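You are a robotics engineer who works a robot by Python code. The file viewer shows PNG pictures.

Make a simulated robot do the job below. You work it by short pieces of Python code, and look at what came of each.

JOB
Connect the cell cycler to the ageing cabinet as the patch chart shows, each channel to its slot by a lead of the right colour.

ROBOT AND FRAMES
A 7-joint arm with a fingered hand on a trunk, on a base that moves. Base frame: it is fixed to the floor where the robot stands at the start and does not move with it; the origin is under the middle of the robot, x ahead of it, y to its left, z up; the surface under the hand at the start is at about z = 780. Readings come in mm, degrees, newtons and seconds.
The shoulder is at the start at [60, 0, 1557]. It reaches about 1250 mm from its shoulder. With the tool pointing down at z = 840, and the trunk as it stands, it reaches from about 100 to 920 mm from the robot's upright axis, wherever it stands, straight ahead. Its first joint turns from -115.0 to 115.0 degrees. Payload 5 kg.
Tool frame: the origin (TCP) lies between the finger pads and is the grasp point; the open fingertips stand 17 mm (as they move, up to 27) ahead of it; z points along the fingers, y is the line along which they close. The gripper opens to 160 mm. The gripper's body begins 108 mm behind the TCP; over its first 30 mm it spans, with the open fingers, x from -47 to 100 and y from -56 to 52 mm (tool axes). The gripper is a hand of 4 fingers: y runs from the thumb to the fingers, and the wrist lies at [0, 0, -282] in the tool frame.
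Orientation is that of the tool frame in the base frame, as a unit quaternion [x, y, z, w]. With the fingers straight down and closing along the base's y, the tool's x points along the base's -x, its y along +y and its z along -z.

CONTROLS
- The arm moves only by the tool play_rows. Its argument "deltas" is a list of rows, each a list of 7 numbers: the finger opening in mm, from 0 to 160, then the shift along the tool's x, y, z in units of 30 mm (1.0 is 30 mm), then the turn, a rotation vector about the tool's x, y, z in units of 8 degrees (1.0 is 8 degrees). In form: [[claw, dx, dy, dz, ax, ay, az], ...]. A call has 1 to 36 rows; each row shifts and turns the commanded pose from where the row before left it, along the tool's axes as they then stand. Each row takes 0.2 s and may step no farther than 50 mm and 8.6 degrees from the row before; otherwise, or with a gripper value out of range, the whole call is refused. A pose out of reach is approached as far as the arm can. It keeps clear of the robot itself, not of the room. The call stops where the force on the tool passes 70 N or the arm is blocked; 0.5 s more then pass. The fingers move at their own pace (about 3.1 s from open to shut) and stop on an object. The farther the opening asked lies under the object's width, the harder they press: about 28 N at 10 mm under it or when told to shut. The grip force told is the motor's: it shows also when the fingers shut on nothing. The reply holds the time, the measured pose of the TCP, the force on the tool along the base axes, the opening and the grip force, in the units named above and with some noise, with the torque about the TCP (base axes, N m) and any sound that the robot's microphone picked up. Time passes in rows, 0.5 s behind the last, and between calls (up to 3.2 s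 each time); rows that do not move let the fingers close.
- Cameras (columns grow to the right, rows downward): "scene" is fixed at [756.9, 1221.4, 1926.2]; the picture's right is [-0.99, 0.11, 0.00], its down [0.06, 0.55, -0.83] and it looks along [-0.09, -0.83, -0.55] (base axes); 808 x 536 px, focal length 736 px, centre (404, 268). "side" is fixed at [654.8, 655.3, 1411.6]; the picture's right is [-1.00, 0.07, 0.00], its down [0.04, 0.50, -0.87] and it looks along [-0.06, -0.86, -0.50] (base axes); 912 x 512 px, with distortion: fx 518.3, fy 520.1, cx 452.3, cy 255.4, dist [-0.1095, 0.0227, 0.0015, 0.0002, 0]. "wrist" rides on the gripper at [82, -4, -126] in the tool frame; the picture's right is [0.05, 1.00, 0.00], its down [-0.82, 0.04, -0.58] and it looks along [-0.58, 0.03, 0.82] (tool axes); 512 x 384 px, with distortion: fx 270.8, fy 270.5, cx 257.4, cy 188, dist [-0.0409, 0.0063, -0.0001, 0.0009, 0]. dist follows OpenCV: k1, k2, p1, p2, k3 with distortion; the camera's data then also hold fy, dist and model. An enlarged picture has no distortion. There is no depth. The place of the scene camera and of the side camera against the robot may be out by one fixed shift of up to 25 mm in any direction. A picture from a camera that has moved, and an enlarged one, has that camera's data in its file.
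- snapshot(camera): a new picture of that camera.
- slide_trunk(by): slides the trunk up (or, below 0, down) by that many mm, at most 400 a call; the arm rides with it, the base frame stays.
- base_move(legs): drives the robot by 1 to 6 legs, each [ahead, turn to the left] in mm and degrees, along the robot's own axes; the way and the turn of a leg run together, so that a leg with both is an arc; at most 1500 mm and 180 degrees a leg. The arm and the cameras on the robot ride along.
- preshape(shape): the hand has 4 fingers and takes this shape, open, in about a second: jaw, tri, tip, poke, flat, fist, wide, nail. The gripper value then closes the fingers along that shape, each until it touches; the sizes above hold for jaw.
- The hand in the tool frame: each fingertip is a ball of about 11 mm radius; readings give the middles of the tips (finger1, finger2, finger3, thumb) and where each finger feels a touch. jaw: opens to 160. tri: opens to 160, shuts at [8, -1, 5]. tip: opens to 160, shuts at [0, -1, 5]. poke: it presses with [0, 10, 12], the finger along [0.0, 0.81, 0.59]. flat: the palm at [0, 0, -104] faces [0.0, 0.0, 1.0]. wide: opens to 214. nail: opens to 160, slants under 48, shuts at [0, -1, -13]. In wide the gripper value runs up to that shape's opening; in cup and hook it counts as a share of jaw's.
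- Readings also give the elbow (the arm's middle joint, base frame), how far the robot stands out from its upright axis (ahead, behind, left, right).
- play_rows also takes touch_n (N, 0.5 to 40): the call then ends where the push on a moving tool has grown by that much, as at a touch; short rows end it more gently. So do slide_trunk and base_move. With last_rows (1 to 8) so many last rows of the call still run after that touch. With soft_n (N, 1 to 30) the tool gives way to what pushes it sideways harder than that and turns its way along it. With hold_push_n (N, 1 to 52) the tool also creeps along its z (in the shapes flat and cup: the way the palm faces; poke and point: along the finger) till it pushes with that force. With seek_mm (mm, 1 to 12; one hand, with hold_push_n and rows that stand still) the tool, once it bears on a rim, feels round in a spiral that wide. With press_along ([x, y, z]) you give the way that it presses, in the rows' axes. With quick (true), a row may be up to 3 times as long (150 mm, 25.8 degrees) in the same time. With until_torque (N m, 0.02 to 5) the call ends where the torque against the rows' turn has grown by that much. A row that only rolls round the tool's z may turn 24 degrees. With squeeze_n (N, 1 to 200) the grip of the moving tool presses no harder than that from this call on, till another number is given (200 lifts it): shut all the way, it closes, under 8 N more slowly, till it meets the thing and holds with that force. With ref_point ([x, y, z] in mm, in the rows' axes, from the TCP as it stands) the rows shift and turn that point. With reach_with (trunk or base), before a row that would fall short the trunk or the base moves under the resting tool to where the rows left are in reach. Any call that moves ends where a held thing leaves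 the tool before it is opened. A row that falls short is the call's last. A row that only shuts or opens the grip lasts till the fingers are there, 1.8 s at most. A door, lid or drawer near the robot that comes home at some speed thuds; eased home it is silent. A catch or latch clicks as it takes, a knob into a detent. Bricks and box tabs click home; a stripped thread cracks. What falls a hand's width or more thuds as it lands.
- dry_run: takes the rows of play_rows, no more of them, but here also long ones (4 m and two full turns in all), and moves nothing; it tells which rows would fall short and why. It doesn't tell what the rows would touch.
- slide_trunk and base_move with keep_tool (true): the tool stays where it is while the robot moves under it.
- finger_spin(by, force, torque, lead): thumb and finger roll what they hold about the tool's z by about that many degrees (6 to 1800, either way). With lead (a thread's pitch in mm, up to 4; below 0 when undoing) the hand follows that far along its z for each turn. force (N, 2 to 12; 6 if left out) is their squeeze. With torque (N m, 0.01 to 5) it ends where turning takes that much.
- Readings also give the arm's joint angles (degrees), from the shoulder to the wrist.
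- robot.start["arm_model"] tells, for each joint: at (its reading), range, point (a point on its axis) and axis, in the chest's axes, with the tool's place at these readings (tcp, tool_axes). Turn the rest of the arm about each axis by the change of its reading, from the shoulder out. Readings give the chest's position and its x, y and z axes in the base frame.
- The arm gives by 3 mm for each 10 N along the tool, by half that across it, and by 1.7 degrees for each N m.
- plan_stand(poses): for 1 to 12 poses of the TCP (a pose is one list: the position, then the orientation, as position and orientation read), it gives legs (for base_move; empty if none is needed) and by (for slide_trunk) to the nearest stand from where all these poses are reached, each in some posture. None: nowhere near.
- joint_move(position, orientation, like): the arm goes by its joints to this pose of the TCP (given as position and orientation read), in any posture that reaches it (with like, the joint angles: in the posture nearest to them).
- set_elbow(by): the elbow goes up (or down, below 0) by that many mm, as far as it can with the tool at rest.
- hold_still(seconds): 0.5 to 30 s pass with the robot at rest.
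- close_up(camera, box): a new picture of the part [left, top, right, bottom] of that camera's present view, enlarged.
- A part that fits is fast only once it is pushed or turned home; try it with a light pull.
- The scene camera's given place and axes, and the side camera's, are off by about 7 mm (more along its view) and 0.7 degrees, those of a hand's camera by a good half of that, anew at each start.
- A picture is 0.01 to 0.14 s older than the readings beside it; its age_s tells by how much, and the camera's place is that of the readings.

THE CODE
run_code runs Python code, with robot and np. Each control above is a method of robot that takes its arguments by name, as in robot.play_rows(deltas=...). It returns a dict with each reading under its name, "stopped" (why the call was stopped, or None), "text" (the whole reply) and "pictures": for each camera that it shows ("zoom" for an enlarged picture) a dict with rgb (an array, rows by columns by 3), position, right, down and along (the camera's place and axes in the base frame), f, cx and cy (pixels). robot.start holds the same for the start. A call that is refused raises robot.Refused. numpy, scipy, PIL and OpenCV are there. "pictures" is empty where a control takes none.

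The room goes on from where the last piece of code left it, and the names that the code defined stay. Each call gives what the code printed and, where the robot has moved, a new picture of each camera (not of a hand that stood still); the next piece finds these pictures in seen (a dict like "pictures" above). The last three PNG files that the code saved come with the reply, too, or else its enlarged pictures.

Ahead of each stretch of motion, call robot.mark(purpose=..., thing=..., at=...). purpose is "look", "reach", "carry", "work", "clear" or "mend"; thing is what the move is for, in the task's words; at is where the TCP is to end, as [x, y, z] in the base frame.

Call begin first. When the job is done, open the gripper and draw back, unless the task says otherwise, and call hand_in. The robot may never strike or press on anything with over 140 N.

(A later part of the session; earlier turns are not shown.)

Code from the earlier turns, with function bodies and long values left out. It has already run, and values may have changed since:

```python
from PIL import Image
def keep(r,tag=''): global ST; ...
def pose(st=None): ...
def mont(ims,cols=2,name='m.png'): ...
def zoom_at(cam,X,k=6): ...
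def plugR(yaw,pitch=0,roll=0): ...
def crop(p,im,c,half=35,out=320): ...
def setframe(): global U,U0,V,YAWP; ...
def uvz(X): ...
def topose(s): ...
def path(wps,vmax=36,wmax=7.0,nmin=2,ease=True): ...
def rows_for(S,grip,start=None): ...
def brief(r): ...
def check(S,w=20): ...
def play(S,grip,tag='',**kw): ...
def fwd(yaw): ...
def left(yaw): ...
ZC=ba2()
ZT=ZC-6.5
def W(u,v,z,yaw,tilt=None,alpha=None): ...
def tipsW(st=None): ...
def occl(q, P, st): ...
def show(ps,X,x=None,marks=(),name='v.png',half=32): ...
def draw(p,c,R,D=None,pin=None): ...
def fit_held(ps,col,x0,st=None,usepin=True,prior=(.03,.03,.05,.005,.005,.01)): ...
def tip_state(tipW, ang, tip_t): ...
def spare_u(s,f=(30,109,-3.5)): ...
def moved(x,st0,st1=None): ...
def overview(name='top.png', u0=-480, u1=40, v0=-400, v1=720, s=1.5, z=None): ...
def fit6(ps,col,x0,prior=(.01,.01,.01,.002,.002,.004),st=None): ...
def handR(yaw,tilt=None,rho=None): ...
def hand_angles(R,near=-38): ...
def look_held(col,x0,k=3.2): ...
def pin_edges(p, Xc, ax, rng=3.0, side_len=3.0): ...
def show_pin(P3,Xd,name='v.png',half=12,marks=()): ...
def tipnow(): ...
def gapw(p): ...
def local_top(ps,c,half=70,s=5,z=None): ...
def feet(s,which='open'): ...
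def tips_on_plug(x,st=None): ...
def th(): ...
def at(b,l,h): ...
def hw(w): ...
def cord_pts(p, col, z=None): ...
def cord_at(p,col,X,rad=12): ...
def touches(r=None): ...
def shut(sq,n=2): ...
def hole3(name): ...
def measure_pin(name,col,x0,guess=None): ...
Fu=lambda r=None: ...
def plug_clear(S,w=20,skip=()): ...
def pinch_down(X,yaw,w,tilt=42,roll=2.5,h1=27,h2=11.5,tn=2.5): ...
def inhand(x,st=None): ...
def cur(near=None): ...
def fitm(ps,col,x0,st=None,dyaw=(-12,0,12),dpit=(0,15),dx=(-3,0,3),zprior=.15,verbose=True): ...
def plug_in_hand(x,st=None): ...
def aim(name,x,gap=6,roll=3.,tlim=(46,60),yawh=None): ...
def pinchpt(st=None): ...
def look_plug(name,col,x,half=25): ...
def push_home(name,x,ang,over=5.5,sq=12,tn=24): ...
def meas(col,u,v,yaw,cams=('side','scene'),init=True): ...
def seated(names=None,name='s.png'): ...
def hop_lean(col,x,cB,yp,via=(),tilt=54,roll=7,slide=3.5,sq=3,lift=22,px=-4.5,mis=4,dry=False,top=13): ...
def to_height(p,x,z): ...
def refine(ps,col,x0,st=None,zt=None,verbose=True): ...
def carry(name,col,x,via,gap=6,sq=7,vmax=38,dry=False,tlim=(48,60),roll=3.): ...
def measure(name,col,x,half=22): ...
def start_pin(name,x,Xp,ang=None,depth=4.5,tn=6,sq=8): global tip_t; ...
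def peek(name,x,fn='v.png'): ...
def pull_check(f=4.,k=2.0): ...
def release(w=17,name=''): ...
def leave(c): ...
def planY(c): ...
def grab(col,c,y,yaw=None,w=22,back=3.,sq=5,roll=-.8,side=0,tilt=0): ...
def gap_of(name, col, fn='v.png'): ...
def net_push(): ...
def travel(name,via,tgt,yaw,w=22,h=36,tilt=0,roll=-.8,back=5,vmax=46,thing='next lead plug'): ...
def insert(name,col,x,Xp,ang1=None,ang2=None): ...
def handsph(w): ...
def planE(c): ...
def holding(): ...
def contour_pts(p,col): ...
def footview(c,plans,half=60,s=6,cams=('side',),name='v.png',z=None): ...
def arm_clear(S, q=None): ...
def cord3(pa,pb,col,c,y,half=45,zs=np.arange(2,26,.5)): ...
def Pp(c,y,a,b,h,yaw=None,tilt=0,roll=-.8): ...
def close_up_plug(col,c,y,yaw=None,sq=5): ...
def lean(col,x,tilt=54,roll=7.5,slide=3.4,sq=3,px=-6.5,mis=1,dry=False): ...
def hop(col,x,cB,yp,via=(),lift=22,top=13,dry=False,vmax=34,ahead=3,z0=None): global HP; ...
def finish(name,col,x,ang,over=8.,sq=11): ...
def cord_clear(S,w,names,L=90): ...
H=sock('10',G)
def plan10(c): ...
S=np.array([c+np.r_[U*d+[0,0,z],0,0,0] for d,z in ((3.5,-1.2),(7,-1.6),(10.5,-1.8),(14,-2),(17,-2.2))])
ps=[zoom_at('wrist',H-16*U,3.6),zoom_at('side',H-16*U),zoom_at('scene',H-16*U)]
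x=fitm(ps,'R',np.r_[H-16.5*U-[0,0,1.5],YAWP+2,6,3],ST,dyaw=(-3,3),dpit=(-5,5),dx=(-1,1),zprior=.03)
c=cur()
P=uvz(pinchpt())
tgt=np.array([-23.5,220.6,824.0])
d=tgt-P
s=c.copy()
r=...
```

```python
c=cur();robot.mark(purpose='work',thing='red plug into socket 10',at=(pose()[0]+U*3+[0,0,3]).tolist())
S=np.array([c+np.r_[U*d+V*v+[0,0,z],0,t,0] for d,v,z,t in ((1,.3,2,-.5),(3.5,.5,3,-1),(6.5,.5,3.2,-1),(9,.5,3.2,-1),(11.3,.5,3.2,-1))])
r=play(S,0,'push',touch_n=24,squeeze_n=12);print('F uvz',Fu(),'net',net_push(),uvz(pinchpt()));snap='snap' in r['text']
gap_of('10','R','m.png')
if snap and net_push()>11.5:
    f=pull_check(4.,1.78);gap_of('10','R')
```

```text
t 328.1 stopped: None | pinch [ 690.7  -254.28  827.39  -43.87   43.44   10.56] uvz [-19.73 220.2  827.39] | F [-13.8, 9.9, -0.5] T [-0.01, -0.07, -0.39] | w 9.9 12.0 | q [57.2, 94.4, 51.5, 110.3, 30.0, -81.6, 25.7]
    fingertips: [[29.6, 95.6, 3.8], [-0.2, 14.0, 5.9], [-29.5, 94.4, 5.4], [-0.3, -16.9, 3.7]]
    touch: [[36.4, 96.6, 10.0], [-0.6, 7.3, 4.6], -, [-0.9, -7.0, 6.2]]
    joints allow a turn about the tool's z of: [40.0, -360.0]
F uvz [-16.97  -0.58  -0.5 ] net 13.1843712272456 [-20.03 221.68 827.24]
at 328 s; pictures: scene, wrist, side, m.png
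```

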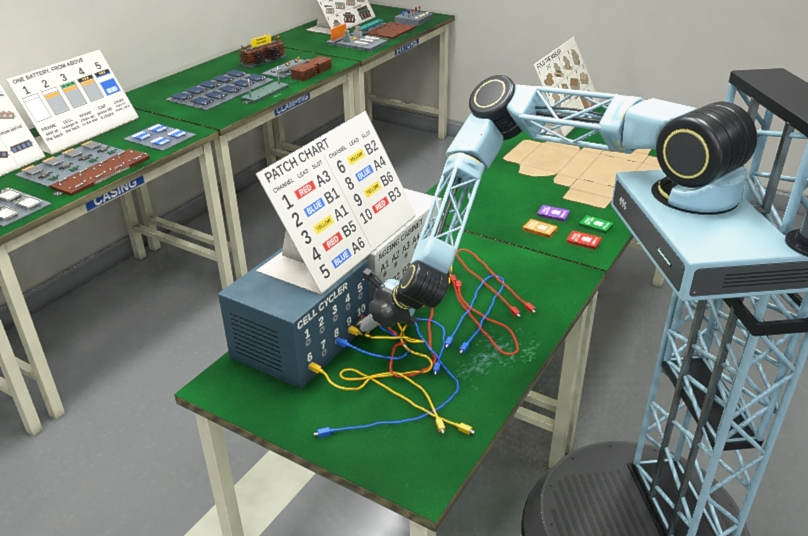

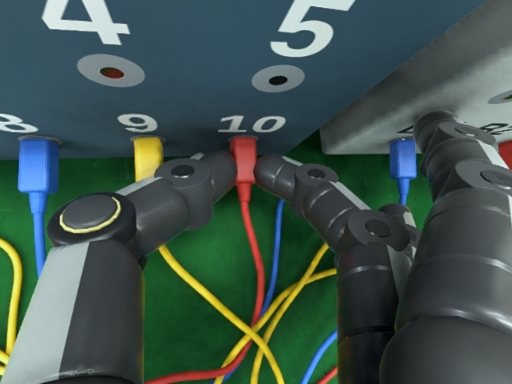

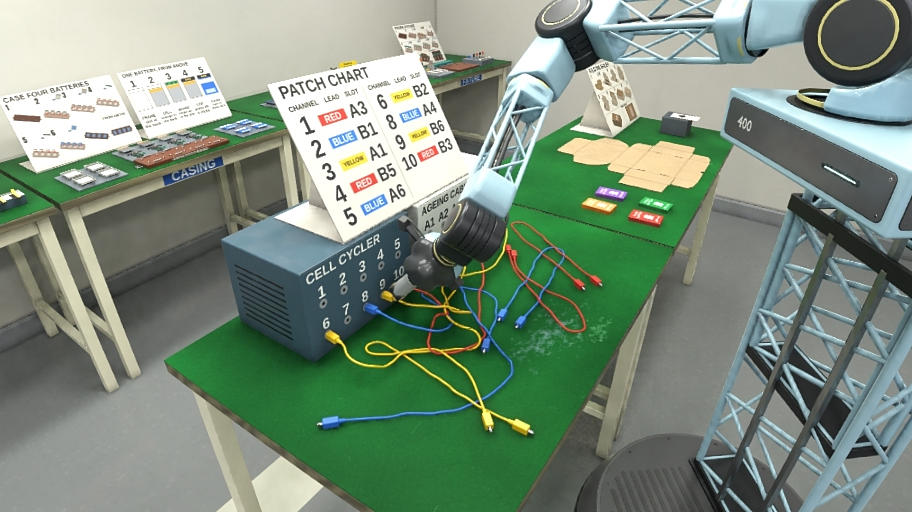

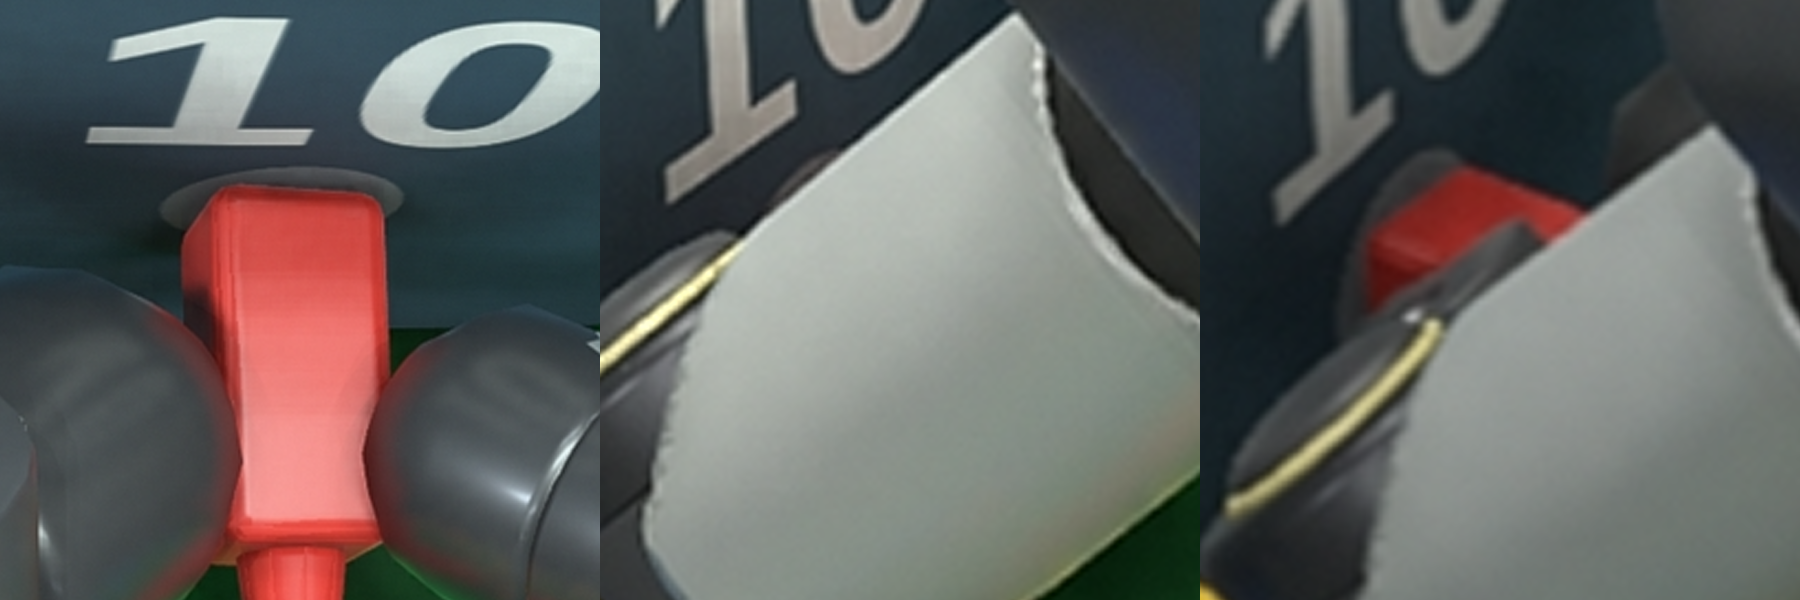

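```python
c=cur();s=c.copy();s[:3]+=U*2.2+np.array([0,0,-.6]);s[3]-=.7
r=play(np.array([c+(s-c)*.6,s]),0,'push',squeeze_n=13);print('F uvz',Fu(),'net',net_push(),uvz(pinchpt()))
gap_of('10','R','m.png')
f=pull_check(5.3,1.85);gap_of('10','R');print(uvz(pinchpt()))
```

```text
t 328.8 stopped: None | pinch [ 693.87 -255.12  827.7   -44.72   43.67   10.57] uvz [-16.71 221.46 827.7 ] | F [-17.0, 10.9, 0.5] T [0.02, -0.1, -0.39] | w 11.9 13.0 | q [56.8, 94.6, 51.7, 109.7, 30.4, -82.2, 26.0]
    fingertips: [[29.6, 95.6, 3.8], [-0.3, 15.1, 5.1], [-29.5, 94.4, 5.4], [-0.3, -16.1, 3.6]]
    touch: [[37.6, 95.1, 10.0], [0.1, 7.7, 3.3], -, [-1.2, -5.6, 4.3]]
    joints allow a turn about the tool's z of: [40.0, -360.0]
F uvz [-20.12  -1.74   0.5 ] net 16.329463863862877 [-17.44 222.12 828.01]
t 329.7 stopped: None | pinch [ 689.21 -255.12  827.13  -44.34   44.13   10.67] uvz [-20.39 218.61 827.13] | F [7.3, -3.2, -1.3] T [-0.01, -0.03, 0.07] | w 10.8 12.5 | q [57.0, 94.5, 51.2, 110.5, 29.6, -82.4, 26.5]
    fingertips: [[30.4, 95.1, 4.1], [0.0, 14.1, 6.0], [-30.0, 94.1, 5.1], [-0.3, -17.1, 4.2]]
    touch: [-, [0.0, 7.5, 5.9], -, [-0.5, -7.4, 6.7]]
    joints allow a turn about the tool's z of: [40.0, -360.0]
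pull 13.7 F uvz [ 7.74  1.92 -1.3 ] hand moved [-3.7 -2.9 -0.6] k 2.03
[-20.4  220.09 826.82]
at 330 s; pictures: scene, wrist, side, m.png, v.png
```

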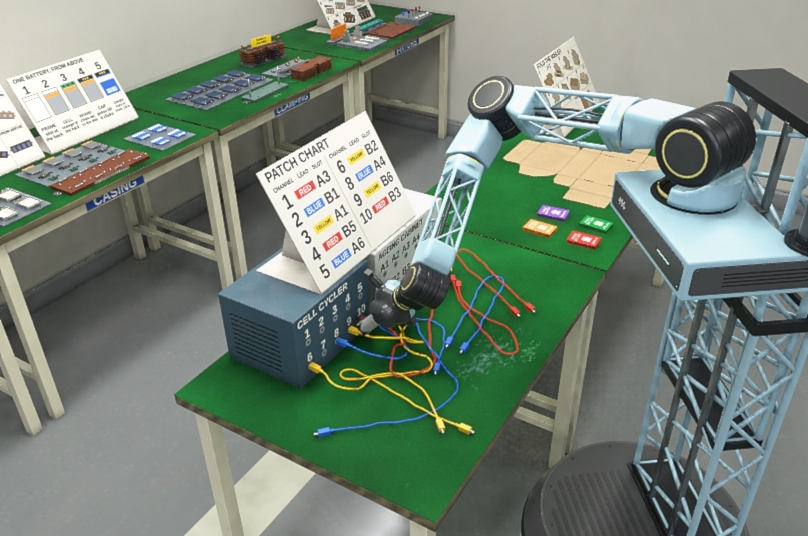

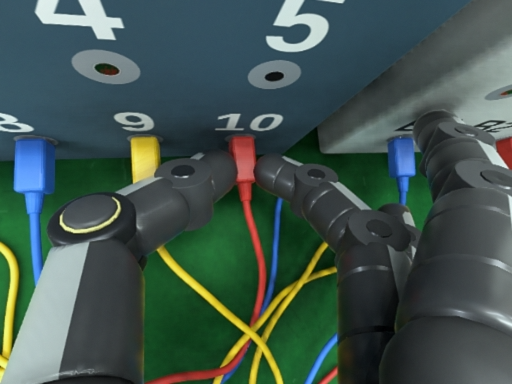

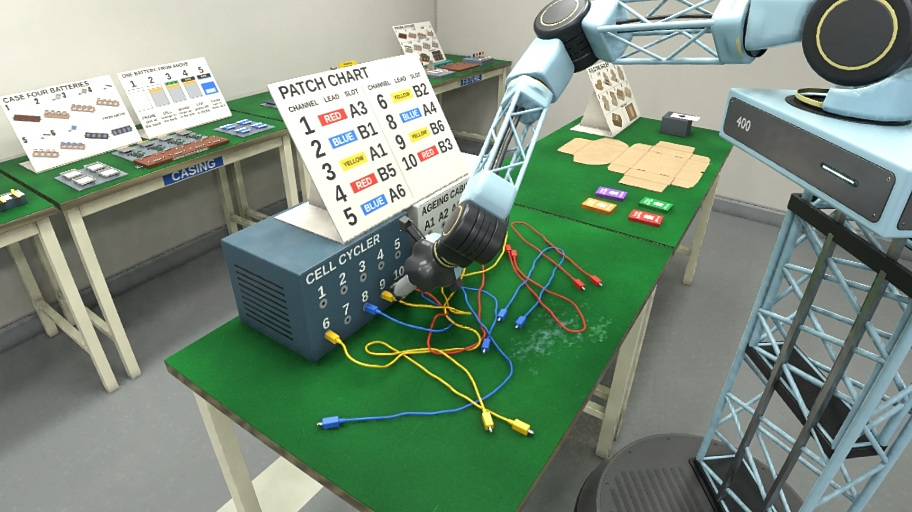

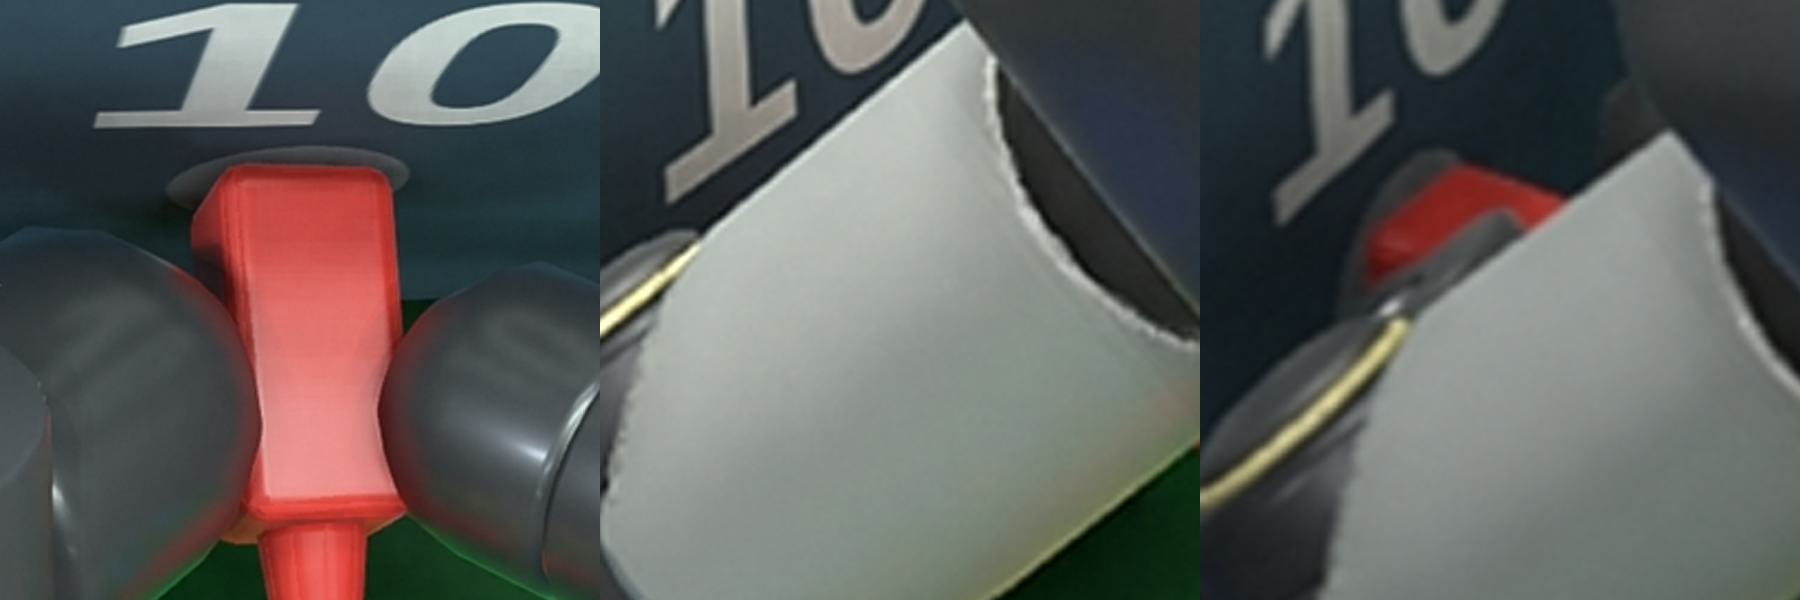

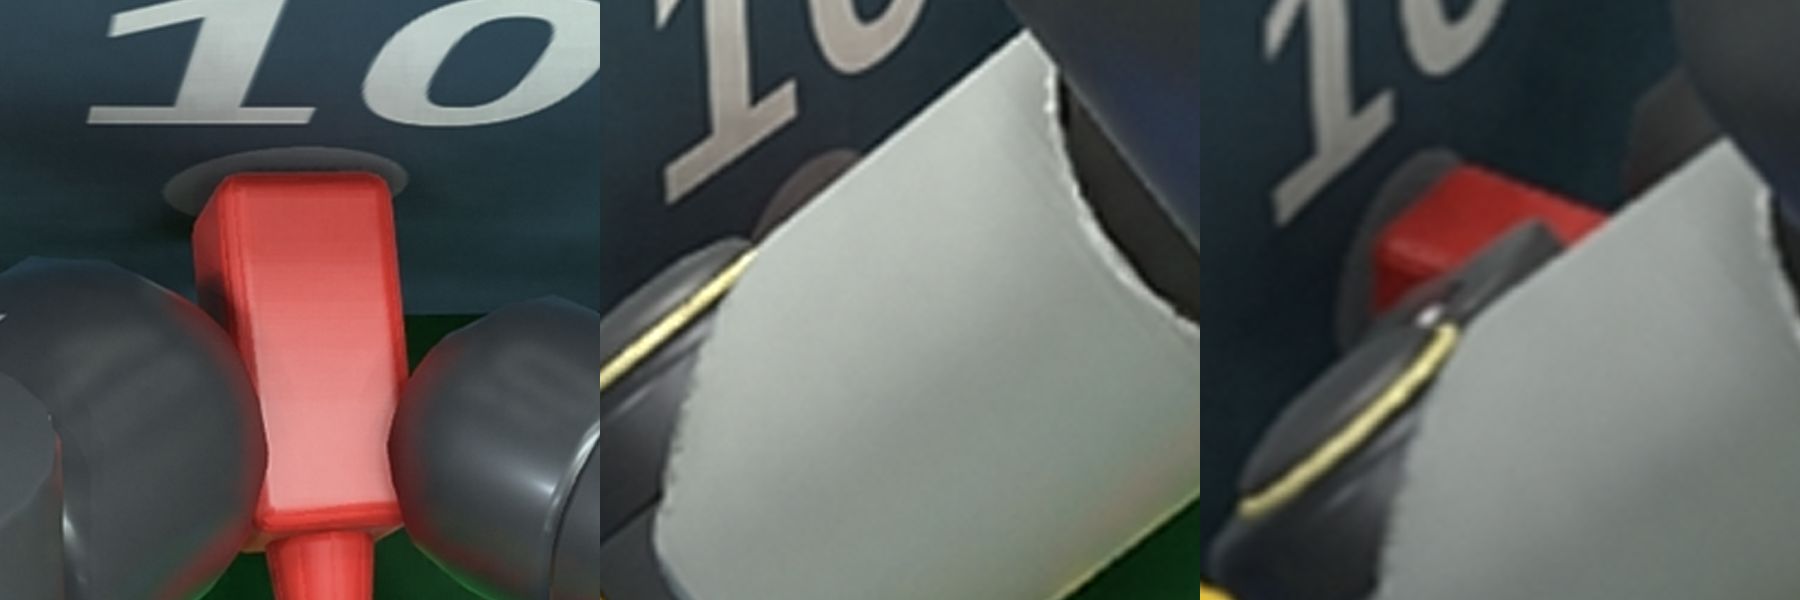

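```python
overview()
ca,ya,i1=meas('R',-90,-92,-51,init=False);cb,yb,i2=meas('R',-117,-77,-59,init=False);mont(i1+i2,4,'m.png')
footview(ca,[(Pp(ca,ya,-5.5,0,14),20),(Pp(cb,yb,-5.5,0,14),20)],cams=('side','scene'),half=70,s=5,z=ZT+6)
```

```text
plug [ 442.27 -458.89  787.08] -91.4 res 0.18 uvz [-91.61 -93.52 787.08]
   rel yaw -53.8
plug [ 432.67 -430.55  787.08] -96.0 res 0.14 uvz [-116.51  -76.92  787.08]
   rel yaw -58.4
at 330 s; pictures: top.png, m.png, v.png
```

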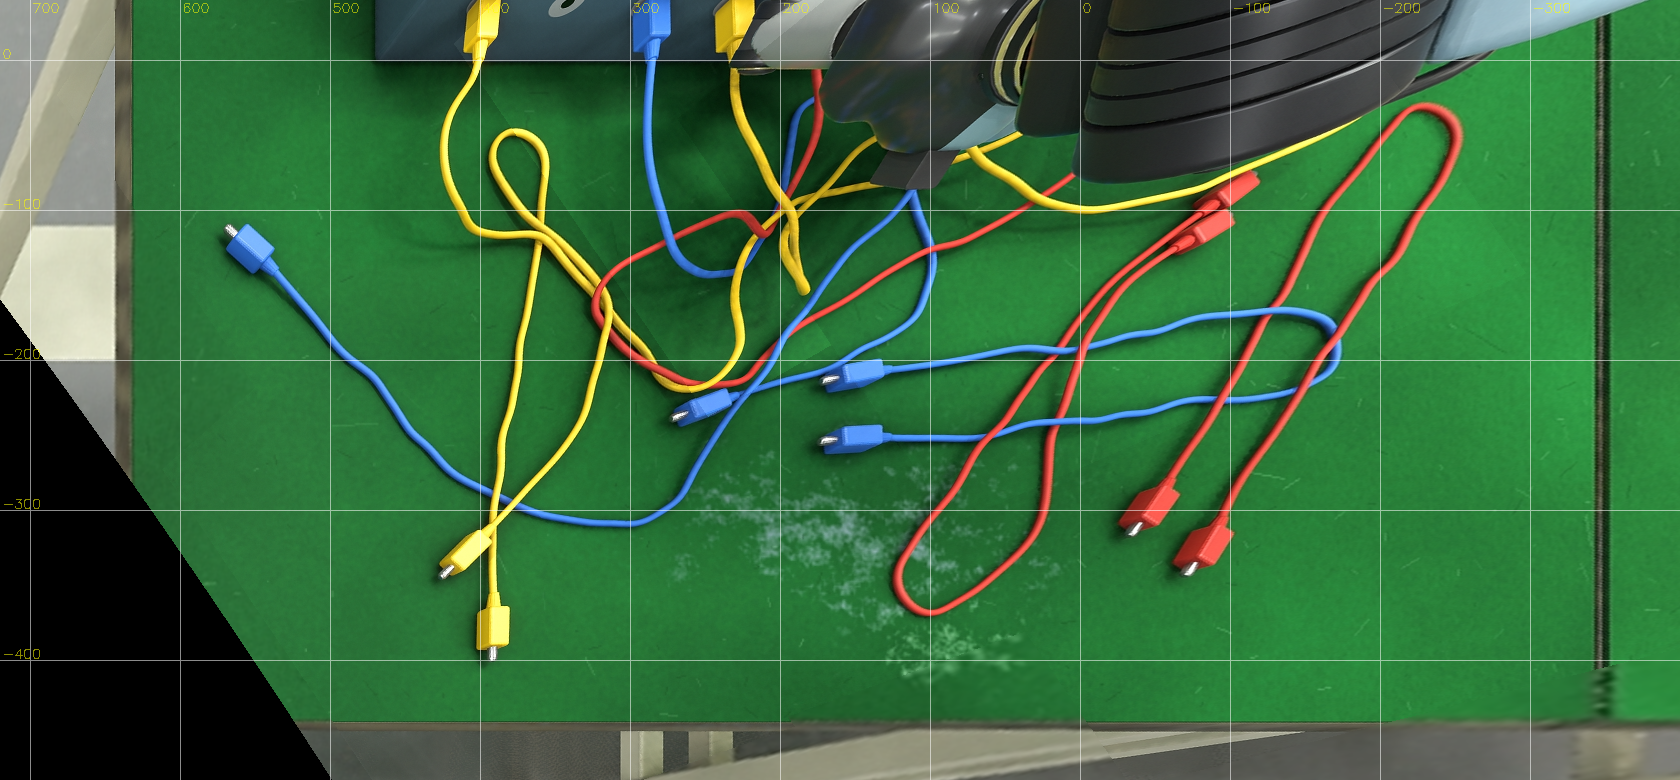

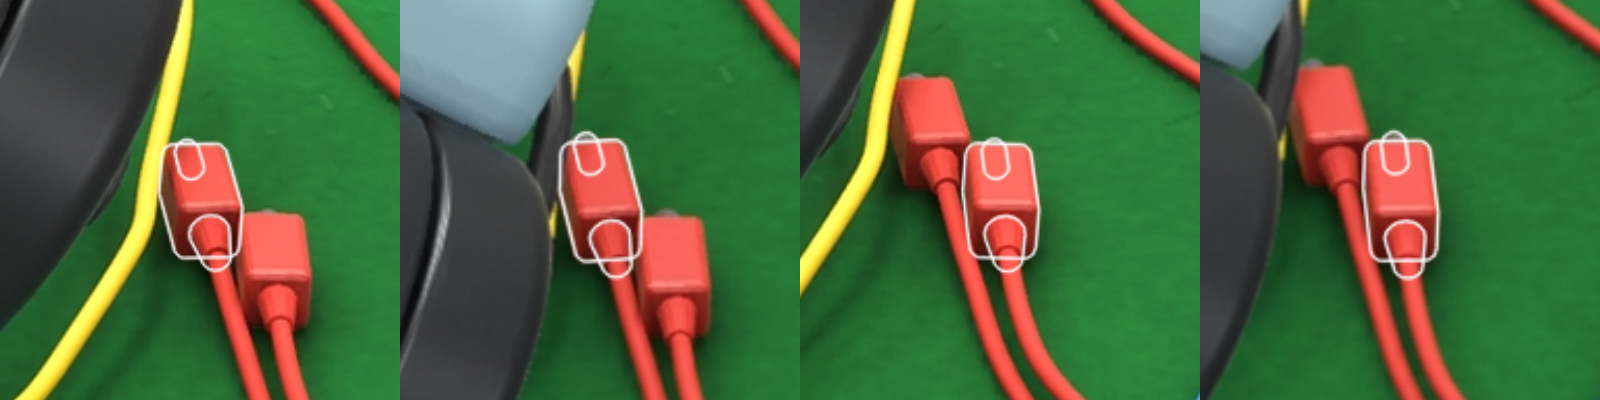

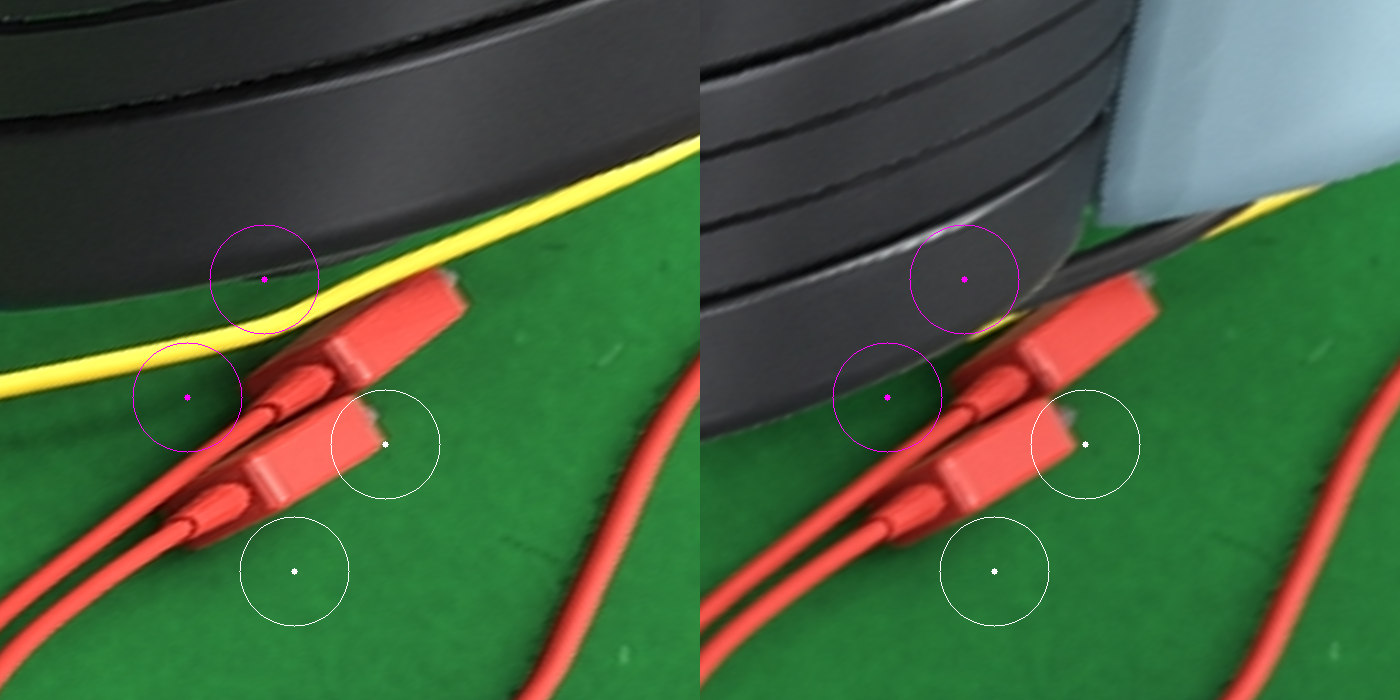

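```python
def travel(name,via,tgt,yaw,w=22,h=36,tilt=0,roll=-.8,back=5,vmax=46,thing='next lead plug',wr=19,dry=False,lv=None):
    X=tgt-fwd(yaw)*back;sE=np.r_[X[:2],ZT+h,yaw,tilt,roll];lv=lv or leave
    plan=lambda c: path([c,lv(c),*via,sE],vmax=vmax,wmax=7.8)
    S=plan(cur());ck=check(S,w+1);print(len(S),ck,'plugged',plug_clear(S[1:],21))
    t=robot.dry_run(deltas=rows_for(S,w))['text']
    if dry: print(t[:400]);return S
    assert 'every row' in t,t
    assert ck[:2].min()>1
    if name:
        release(wr,name)
        if np.linalg.norm(ST['ft_torque'])>.16 or np.linalg.norm(ST['ft_force'])>3.5: print('something still bears on the hand');return None
    S=plan(cur());robot.mark(purpose='reach',thing=thing,at=topose(S[-1])[0].tolist())
    return play(S,np.r_[wr,wr,np.full(len(S)-2,w)],'reach')
via=[W(-75,170,882,YAWP-14,33,8),W(-118,-20,862,YAWP-46,8,1)]
S=travel('10',via,cb,yb,w=22,back=5.5,dry=True)
e=np.r_[ca[:2],ZT+25,ya+5,54,7.5];e2=W(-36,-100,826,YAWP-4,52,3)
print(robot.dry_run(deltas=rows_for(np.r_[S,path([S[-1],e]),path([e,e2],wmax=12)],22))['text'][:300]);print(check([e]),plug_clear([e]))
```

```text
12 [12.64 59.27 23.39] plugged [26. 47. 68. 69. 66. 67. 69. 64. 63. 59. 59.]
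every row is in reach
fingertips at the last pose, as now bent (base frame): [[333.0, -442.0, 815.0], [417.0, -421.0, 815.0], [340.0, -383.0, 815.0], [447.0, -424.0, 817.0]]
every row is in reach
fingertips at the last pose, as now bent (base frame): [[430.0, -577.0, 853.0], [471.0, -506.0, 825.0], [402.0, -554.0, 806.0], [490.0, -482.0, 824.0]]
[ 60.72 110.65   2.49] [30.]
at 330 s; pictures: scene, wrist, side
```

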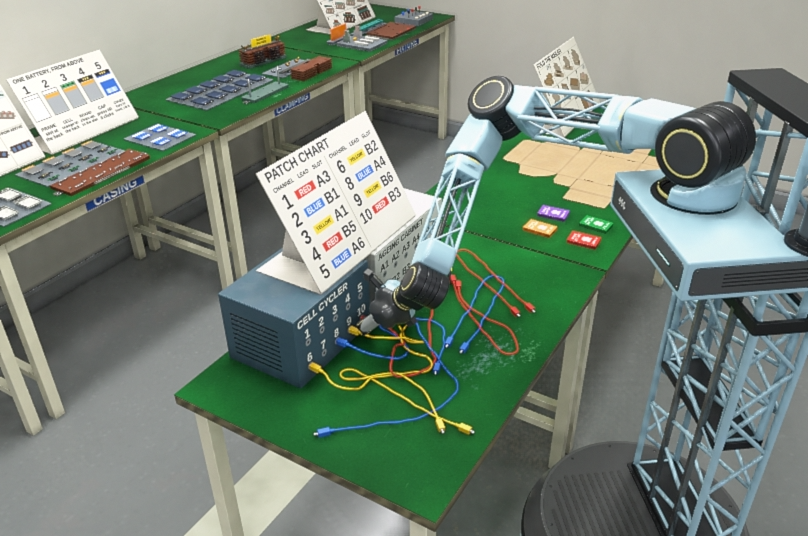

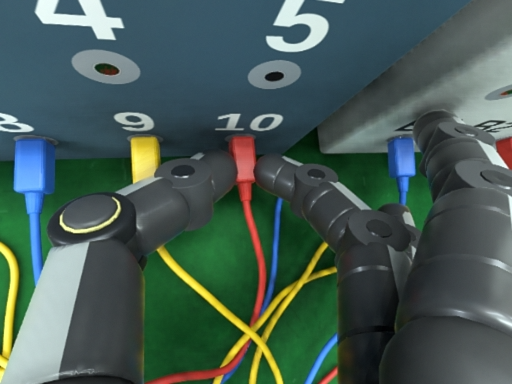

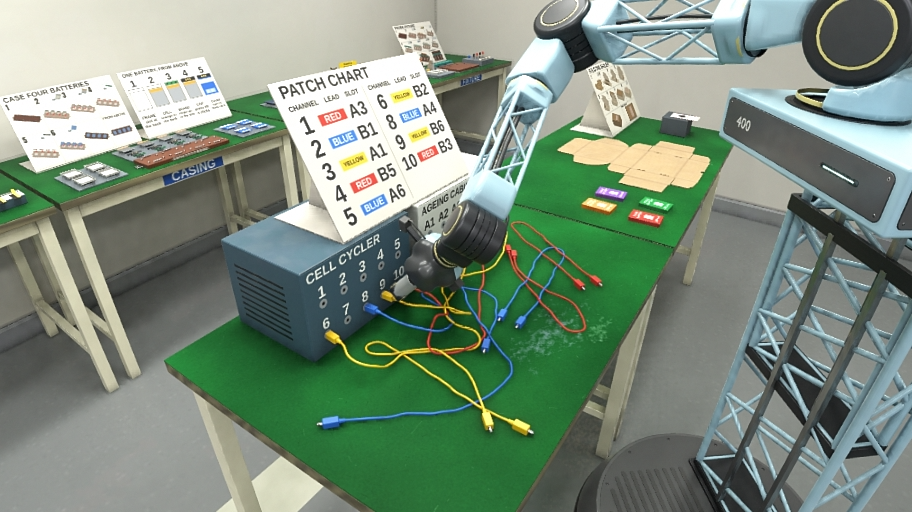

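```python
r=travel('10',via,cb,yb,w=22,back=5.5,h=42,wr=18,thing='red lead plug')
if r:
    pw=zoom_at('wrist',cb+fwd(yb)*8,2.6);Image.fromarray(pw['rgb']).save('v.png')
    seated(['6','8','9','10','B1'])
```

```text
12 [12.64 59.27 29.39] plugged [26. 47. 68. 69. 66. 67. 69. 64. 64. 62. 63.]
t 331.0 stopped: None | pinch [ 690.11 -255.61  827.92  -44.16   43.95   10.66] uvz [-19.38 218.78 827.92] | F [-0.7, -0.6, 0.3] T [-0.01, -0.02, 0.04] | w 18.3 0.0 | q [57.0, 94.4, 51.3, 110.4, 29.9, -82.3, 26.3]
    fingertips: [[29.8, 125.1, -15.4], [-0.3, 19.9, 5.1], [-29.2, 124.1, -15.2], [-0.2, -22.7, 3.5]]
    touch: [-, -, -, [-1.7, -44.9, -8.9]]
    joints allow a turn about the tool's z of: [40.0, -360.0]
t 333.8 stopped: None | pinch [ 431.98 -424.88  819.8   -96.33   -0.29   -0.88] uvz [-120.52  -72.86  819.8 ] | F [0.9, 0.1, 0.4] T [-0.02, 0.01, 0.0] | w 21.9 0.0 | q [100.8, 96.9, 64.0, 110.5, 73.3, -67.6, 20.8]
    fingertips: [[29.8, 125.1, -15.4], [0.5, 22.1, 6.4], [-29.2, 124.1, -15.2], [-0.5, -24.3, 4.1]]
    joints allow a turn about the tool's z of: [80.0, -190.0]
fit6 [-13.47 429.55 822.43] above flat 35.3 yaw,pitch,roll [-4.41  1.27  0.57] [362, 303] 0.065
    6 centre - hole [-13.4   1.5  -0.1]
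fit6 [-13.65 324.12 823.16] above flat 36.1 yaw,pitch,roll [ 0.81 -0.23  2.38] [342, 287] 0.134
    8 centre - hole [-13.6   0.1   0.7]
fit6 [-13.29 272.15 822.63] above flat 35.6 yaw,pitch,roll [ 0.88  1.72 -2.04] [335, 285] 0.068
    9 centre - hole [-13.3   0.2   0.2]
fit6 [-13.15 219.8  822.64] above flat 35.6 yaw,pitch,roll [1.36 1.46 2.03] [321, 275] 0.098
    10 centre - hole [-13.1  -0.1   0.2]
fit6 [-13.32 108.92 821.34] above flat 34.3 yaw,pitch,roll [ -3.09   2.29 -18.31] [305, 271] 0.063
    B1 centre - hole [-13.4   0.3  -1. ]
at 334 s; pictures: scene, wrist, side, v.png, s.png
```

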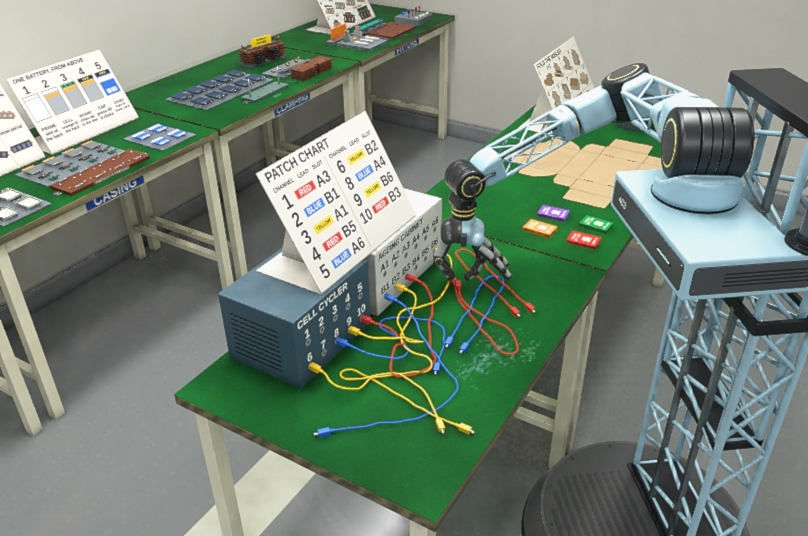

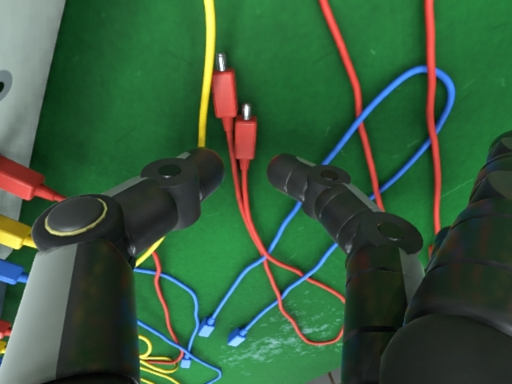

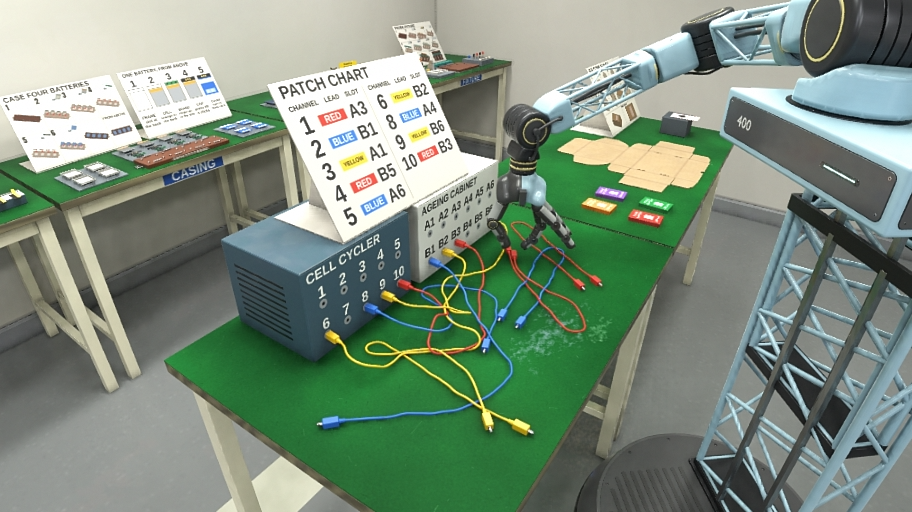

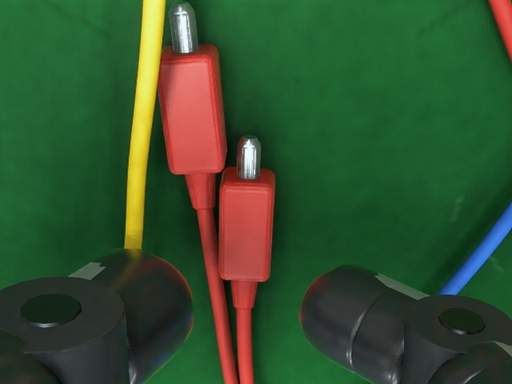

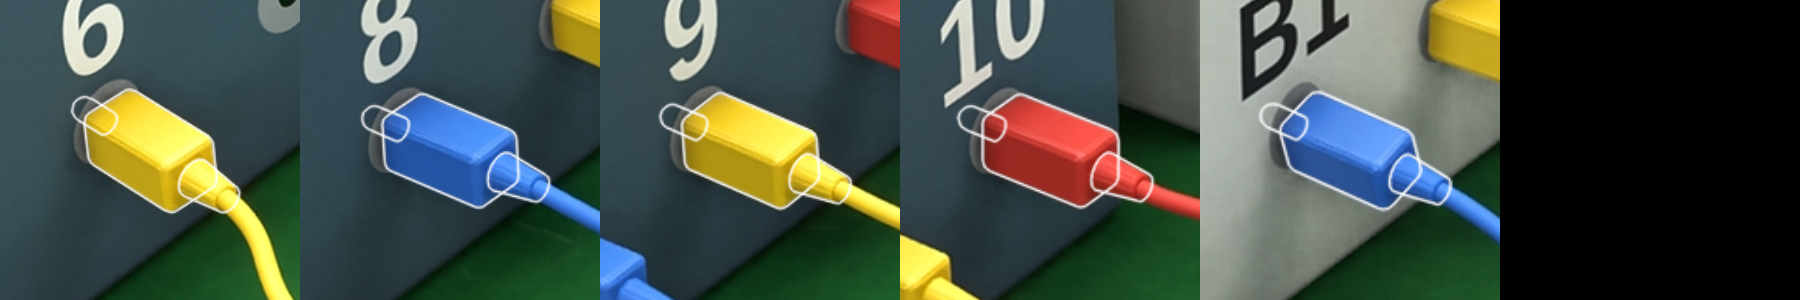

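```python
def meas_fit(col,c,y,k=3.2,dy=(-4,4)):
    ps=[zoom_at('wrist',c,k)];x=fitm(ps,col,np.r_[c[:2],ZC,y,0,0],ST,dyaw=dy,dpit=(0,),dx=(-2,2),zprior=.6,verbose=False);x=refine(ps,col,x,zt=ZC)
    return x,ps[0]
xb_,p1=meas_fit('R',cb,yb);xa_,p2=meas_fit('R',ca,ya)
mont([crop(p,draw(p,x_[:3],plugR(*x_[3:])),x_[:3],30,450) for p,x_ in ((p1,xb_),(p2,xa_))],2,'m.png')
print((tipsW()[[1,3]]-xb_[:3])@np.c_[fwd(xb_[3]),left(xb_[3])])
C=cord_pts(pw,'Y',ZT+20);L=(C-xb_[:3])@np.c_[fwd(xb_[3]),left(xb_[3])];print(L[::12].round(0).tolist())
```

```text
refined [-113.99  -74.98  787.08] above flat 0.0 yaw,pitch,roll [-58.3   2.9   0.8] pin score 1.0
refined [-89.73 -91.89 787.08] above flat 0.0 yaw,pitch,roll [-51.2 -11.6 -59.8] pin score 0.93
[[ -4.92 -26.52]
 [ -5.53  19.85]]
[[52.0, 19.0], [56.0, -47.0], [52.0, 18.0], [52.0, 18.0], [51.0, 18.0], [53.0, -50.0], [52.0, -51.0], [48.0, 18.0], [47.0, 19.0], [49.0, -51.0], [48.0, -52.0], [43.0, 19.0], [42.0, 8.0], [38.0, 19.0], [36.0, 20.0], [34.0, 21.0], [31.0, 21.0], [29.0, 22.0], [26.0, 22.0], [24.0, 23.0], [21.0, 23.0], [18.0, 24.0], [18.0, 3.0], [17.0, 3.0], [17.0, 3.0], [16.0, 3.0], [15.0, 9.0], [15.0, -3.0], [13.0, 9.0], [11.0, 9.0], [9.0, 24.0], [9.0, 9.0], [8.0, 9.0], [6.0, 8.0], [5.0, 8.0], [3.0, 8.0], [1.0, 25.0], [-1.0, 25.0], [-5.0, 5.0], [-8.0, 6.0], [-9.0, -0.0], [-11.0, 6.0], [-13.0, 6.0], [-14.0, -0.0], [-16.0, 5.0], [-18.0, 5.0], [-20.0, 5.0], [-21.0, -1.0], [-22.0, -1.0], [-24.0, -1.0], [-26.0, 4.0], [-28.0, 4.0], [-30.0, 4.0], [-31.0, 4.0], [-33.0, 3.0], [-35.0, 3.0], [-37.0, 3.0], [-39.0, 3.0], [-39.0, -3.0]]
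at 334 s; pictures: m.png
```

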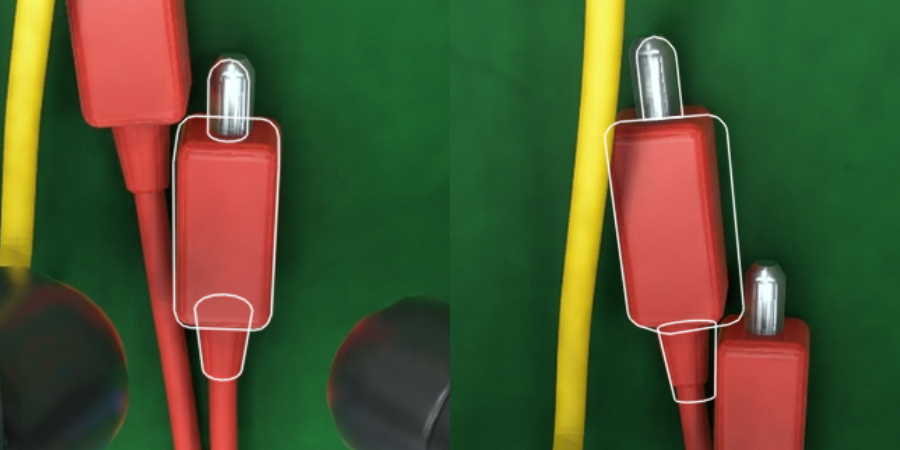

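```python
cA=xb_[:3]-left(xb_[3])*.4+fwd(xb_[3])*.4;yA=xb_[3];cB=xa_[:3]+left(ya)*.7;yB=YAWP-52
S=np.array([Pp(cA,yA,*a) for a in ((-5.5,-4.5,35),(-5.5,-6,30),(-5.5,-6,25.5),(-5.5,-4.5,21.5),(-5.5,-2.3,18.5),(-5.5,-1,16),(-5.5,-1,13.5),(-5.5,-1,11.2),(-5.5,-1,9))])
robot.mark(purpose='reach',thing='red lead plug',at=topose(S[-3])[0].tolist())
r=play(S,22,'touch',touch_n=2.5);th();print((tipsW()[[1,3]]-cA)@np.c_[fwd(yA),left(yA)],cur(yA)[2]-ZT)
pv=zoom_at('wrist',cA,3);Image.fromarray(pv['rgb']).save('m.png')
def close_up_plug(col,c,y,yaw=None,sq=5):
    yaw=y if yaw is None else yaw
    r=keep(robot.play_rows(deltas=[[0,0,0,0,0,0,0]]*2,squeeze_n=sq,hold_push_n=3),'close');brief(r);th();print('holding',holding())
    c=c+left(y)*((pinchpt()-c)@left(y))
    x=np.r_[c,(y+yaw)/2,0,0];ps=[zoom_at('wrist',c,3.2)];x=fitm(ps,col,x,ST,dyaw=(-8,6),dpit=(0,),dx=(-2,2),zprior=.4,verbose=False);x=refine(ps,col,x,zt=ZC)
    tips_on_plug(x);show(ps+[zoom_at('side',c),zoom_at('scene',c)],x[:3],x,half=36);print('mismatch',round(x[3]-cur(yaw)[3],1));return x
if cur(yA)[2]-ZT<15.5: xA=close_up_plug('R',cA,yA)
```

```text
t 336.2 stopped: stopped in row 9: the force on the tool changed by as much as was asked; the commanded pose now lies on the row's line, as far along as the tool got | pinch [ 435.78 -425.53  792.9   -95.67    0.2    -0.9 ] uvz [-117.12  -71.05  792.9 ] | F [0.4, 0.2, 1.1] T [0.04, 0.03, 0.02] | w 22.6 0.0 | q [99.8, 98.6, 62.5, 108.8, 71.1, -66.7, 20.8]
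    fingertips: [[29.8, 125.1, -15.4], [0.5, 22.1, 6.4], [-29.2, 124.1, -15.2], [-0.5, -24.3, 4.1]]
    touch: [-, [-4.0, 20.6, 18.1], -, -]
    joints allow a turn about the tool's z of: [80.0, -200.0]
   tip heights [31.05 10.77 30.66 13.8 ]
[[ -4.8  -22.27]
 [ -5.97  24.09]] 12.319724727626294
t 338.2 stopped: None | pinch [ 435.78 -425.53  792.6   -95.67    0.2    -0.9 ] uvz [-117.12  -71.05  792.6 ] | F [-0.8, 0.2, 2.5] T [0.02, 0.05, -0.02] | w 9.0 5.0 | q [99.8, 98.6, 62.5, 108.8, 71.1, -66.7, 20.7]
    mean force: [-0.31, 0.15, 2.63]
    fingertips: [[29.7, 108.3, -1.3], [-0.5, 14.6, 5.9], [-29.7, 102.9, 0.4], [0.6, -16.7, 4.0]]
    touch: [-, [-1.3, 8.7, 9.5], -, [-1.2, -6.2, 6.2]]
    joints allow a turn about the tool's z of: [80.0, -200.0]
   tip heights [16.92 11.09 15.1  13.48]
holding True
refined [-114.88  -74.69  787.08] above flat 0.0 yaw,pitch,roll [-59.  -12.   -8.5] pin score 1.0
finger, thumb in plug frame [ -5.38 -15.     1.35] [-5.33 15.58  8.4 ] mid [-5.35  0.29  4.87]
mismatch -1.0
at 339 s; pictures: scene, wrist, side, m.png, v.png
```

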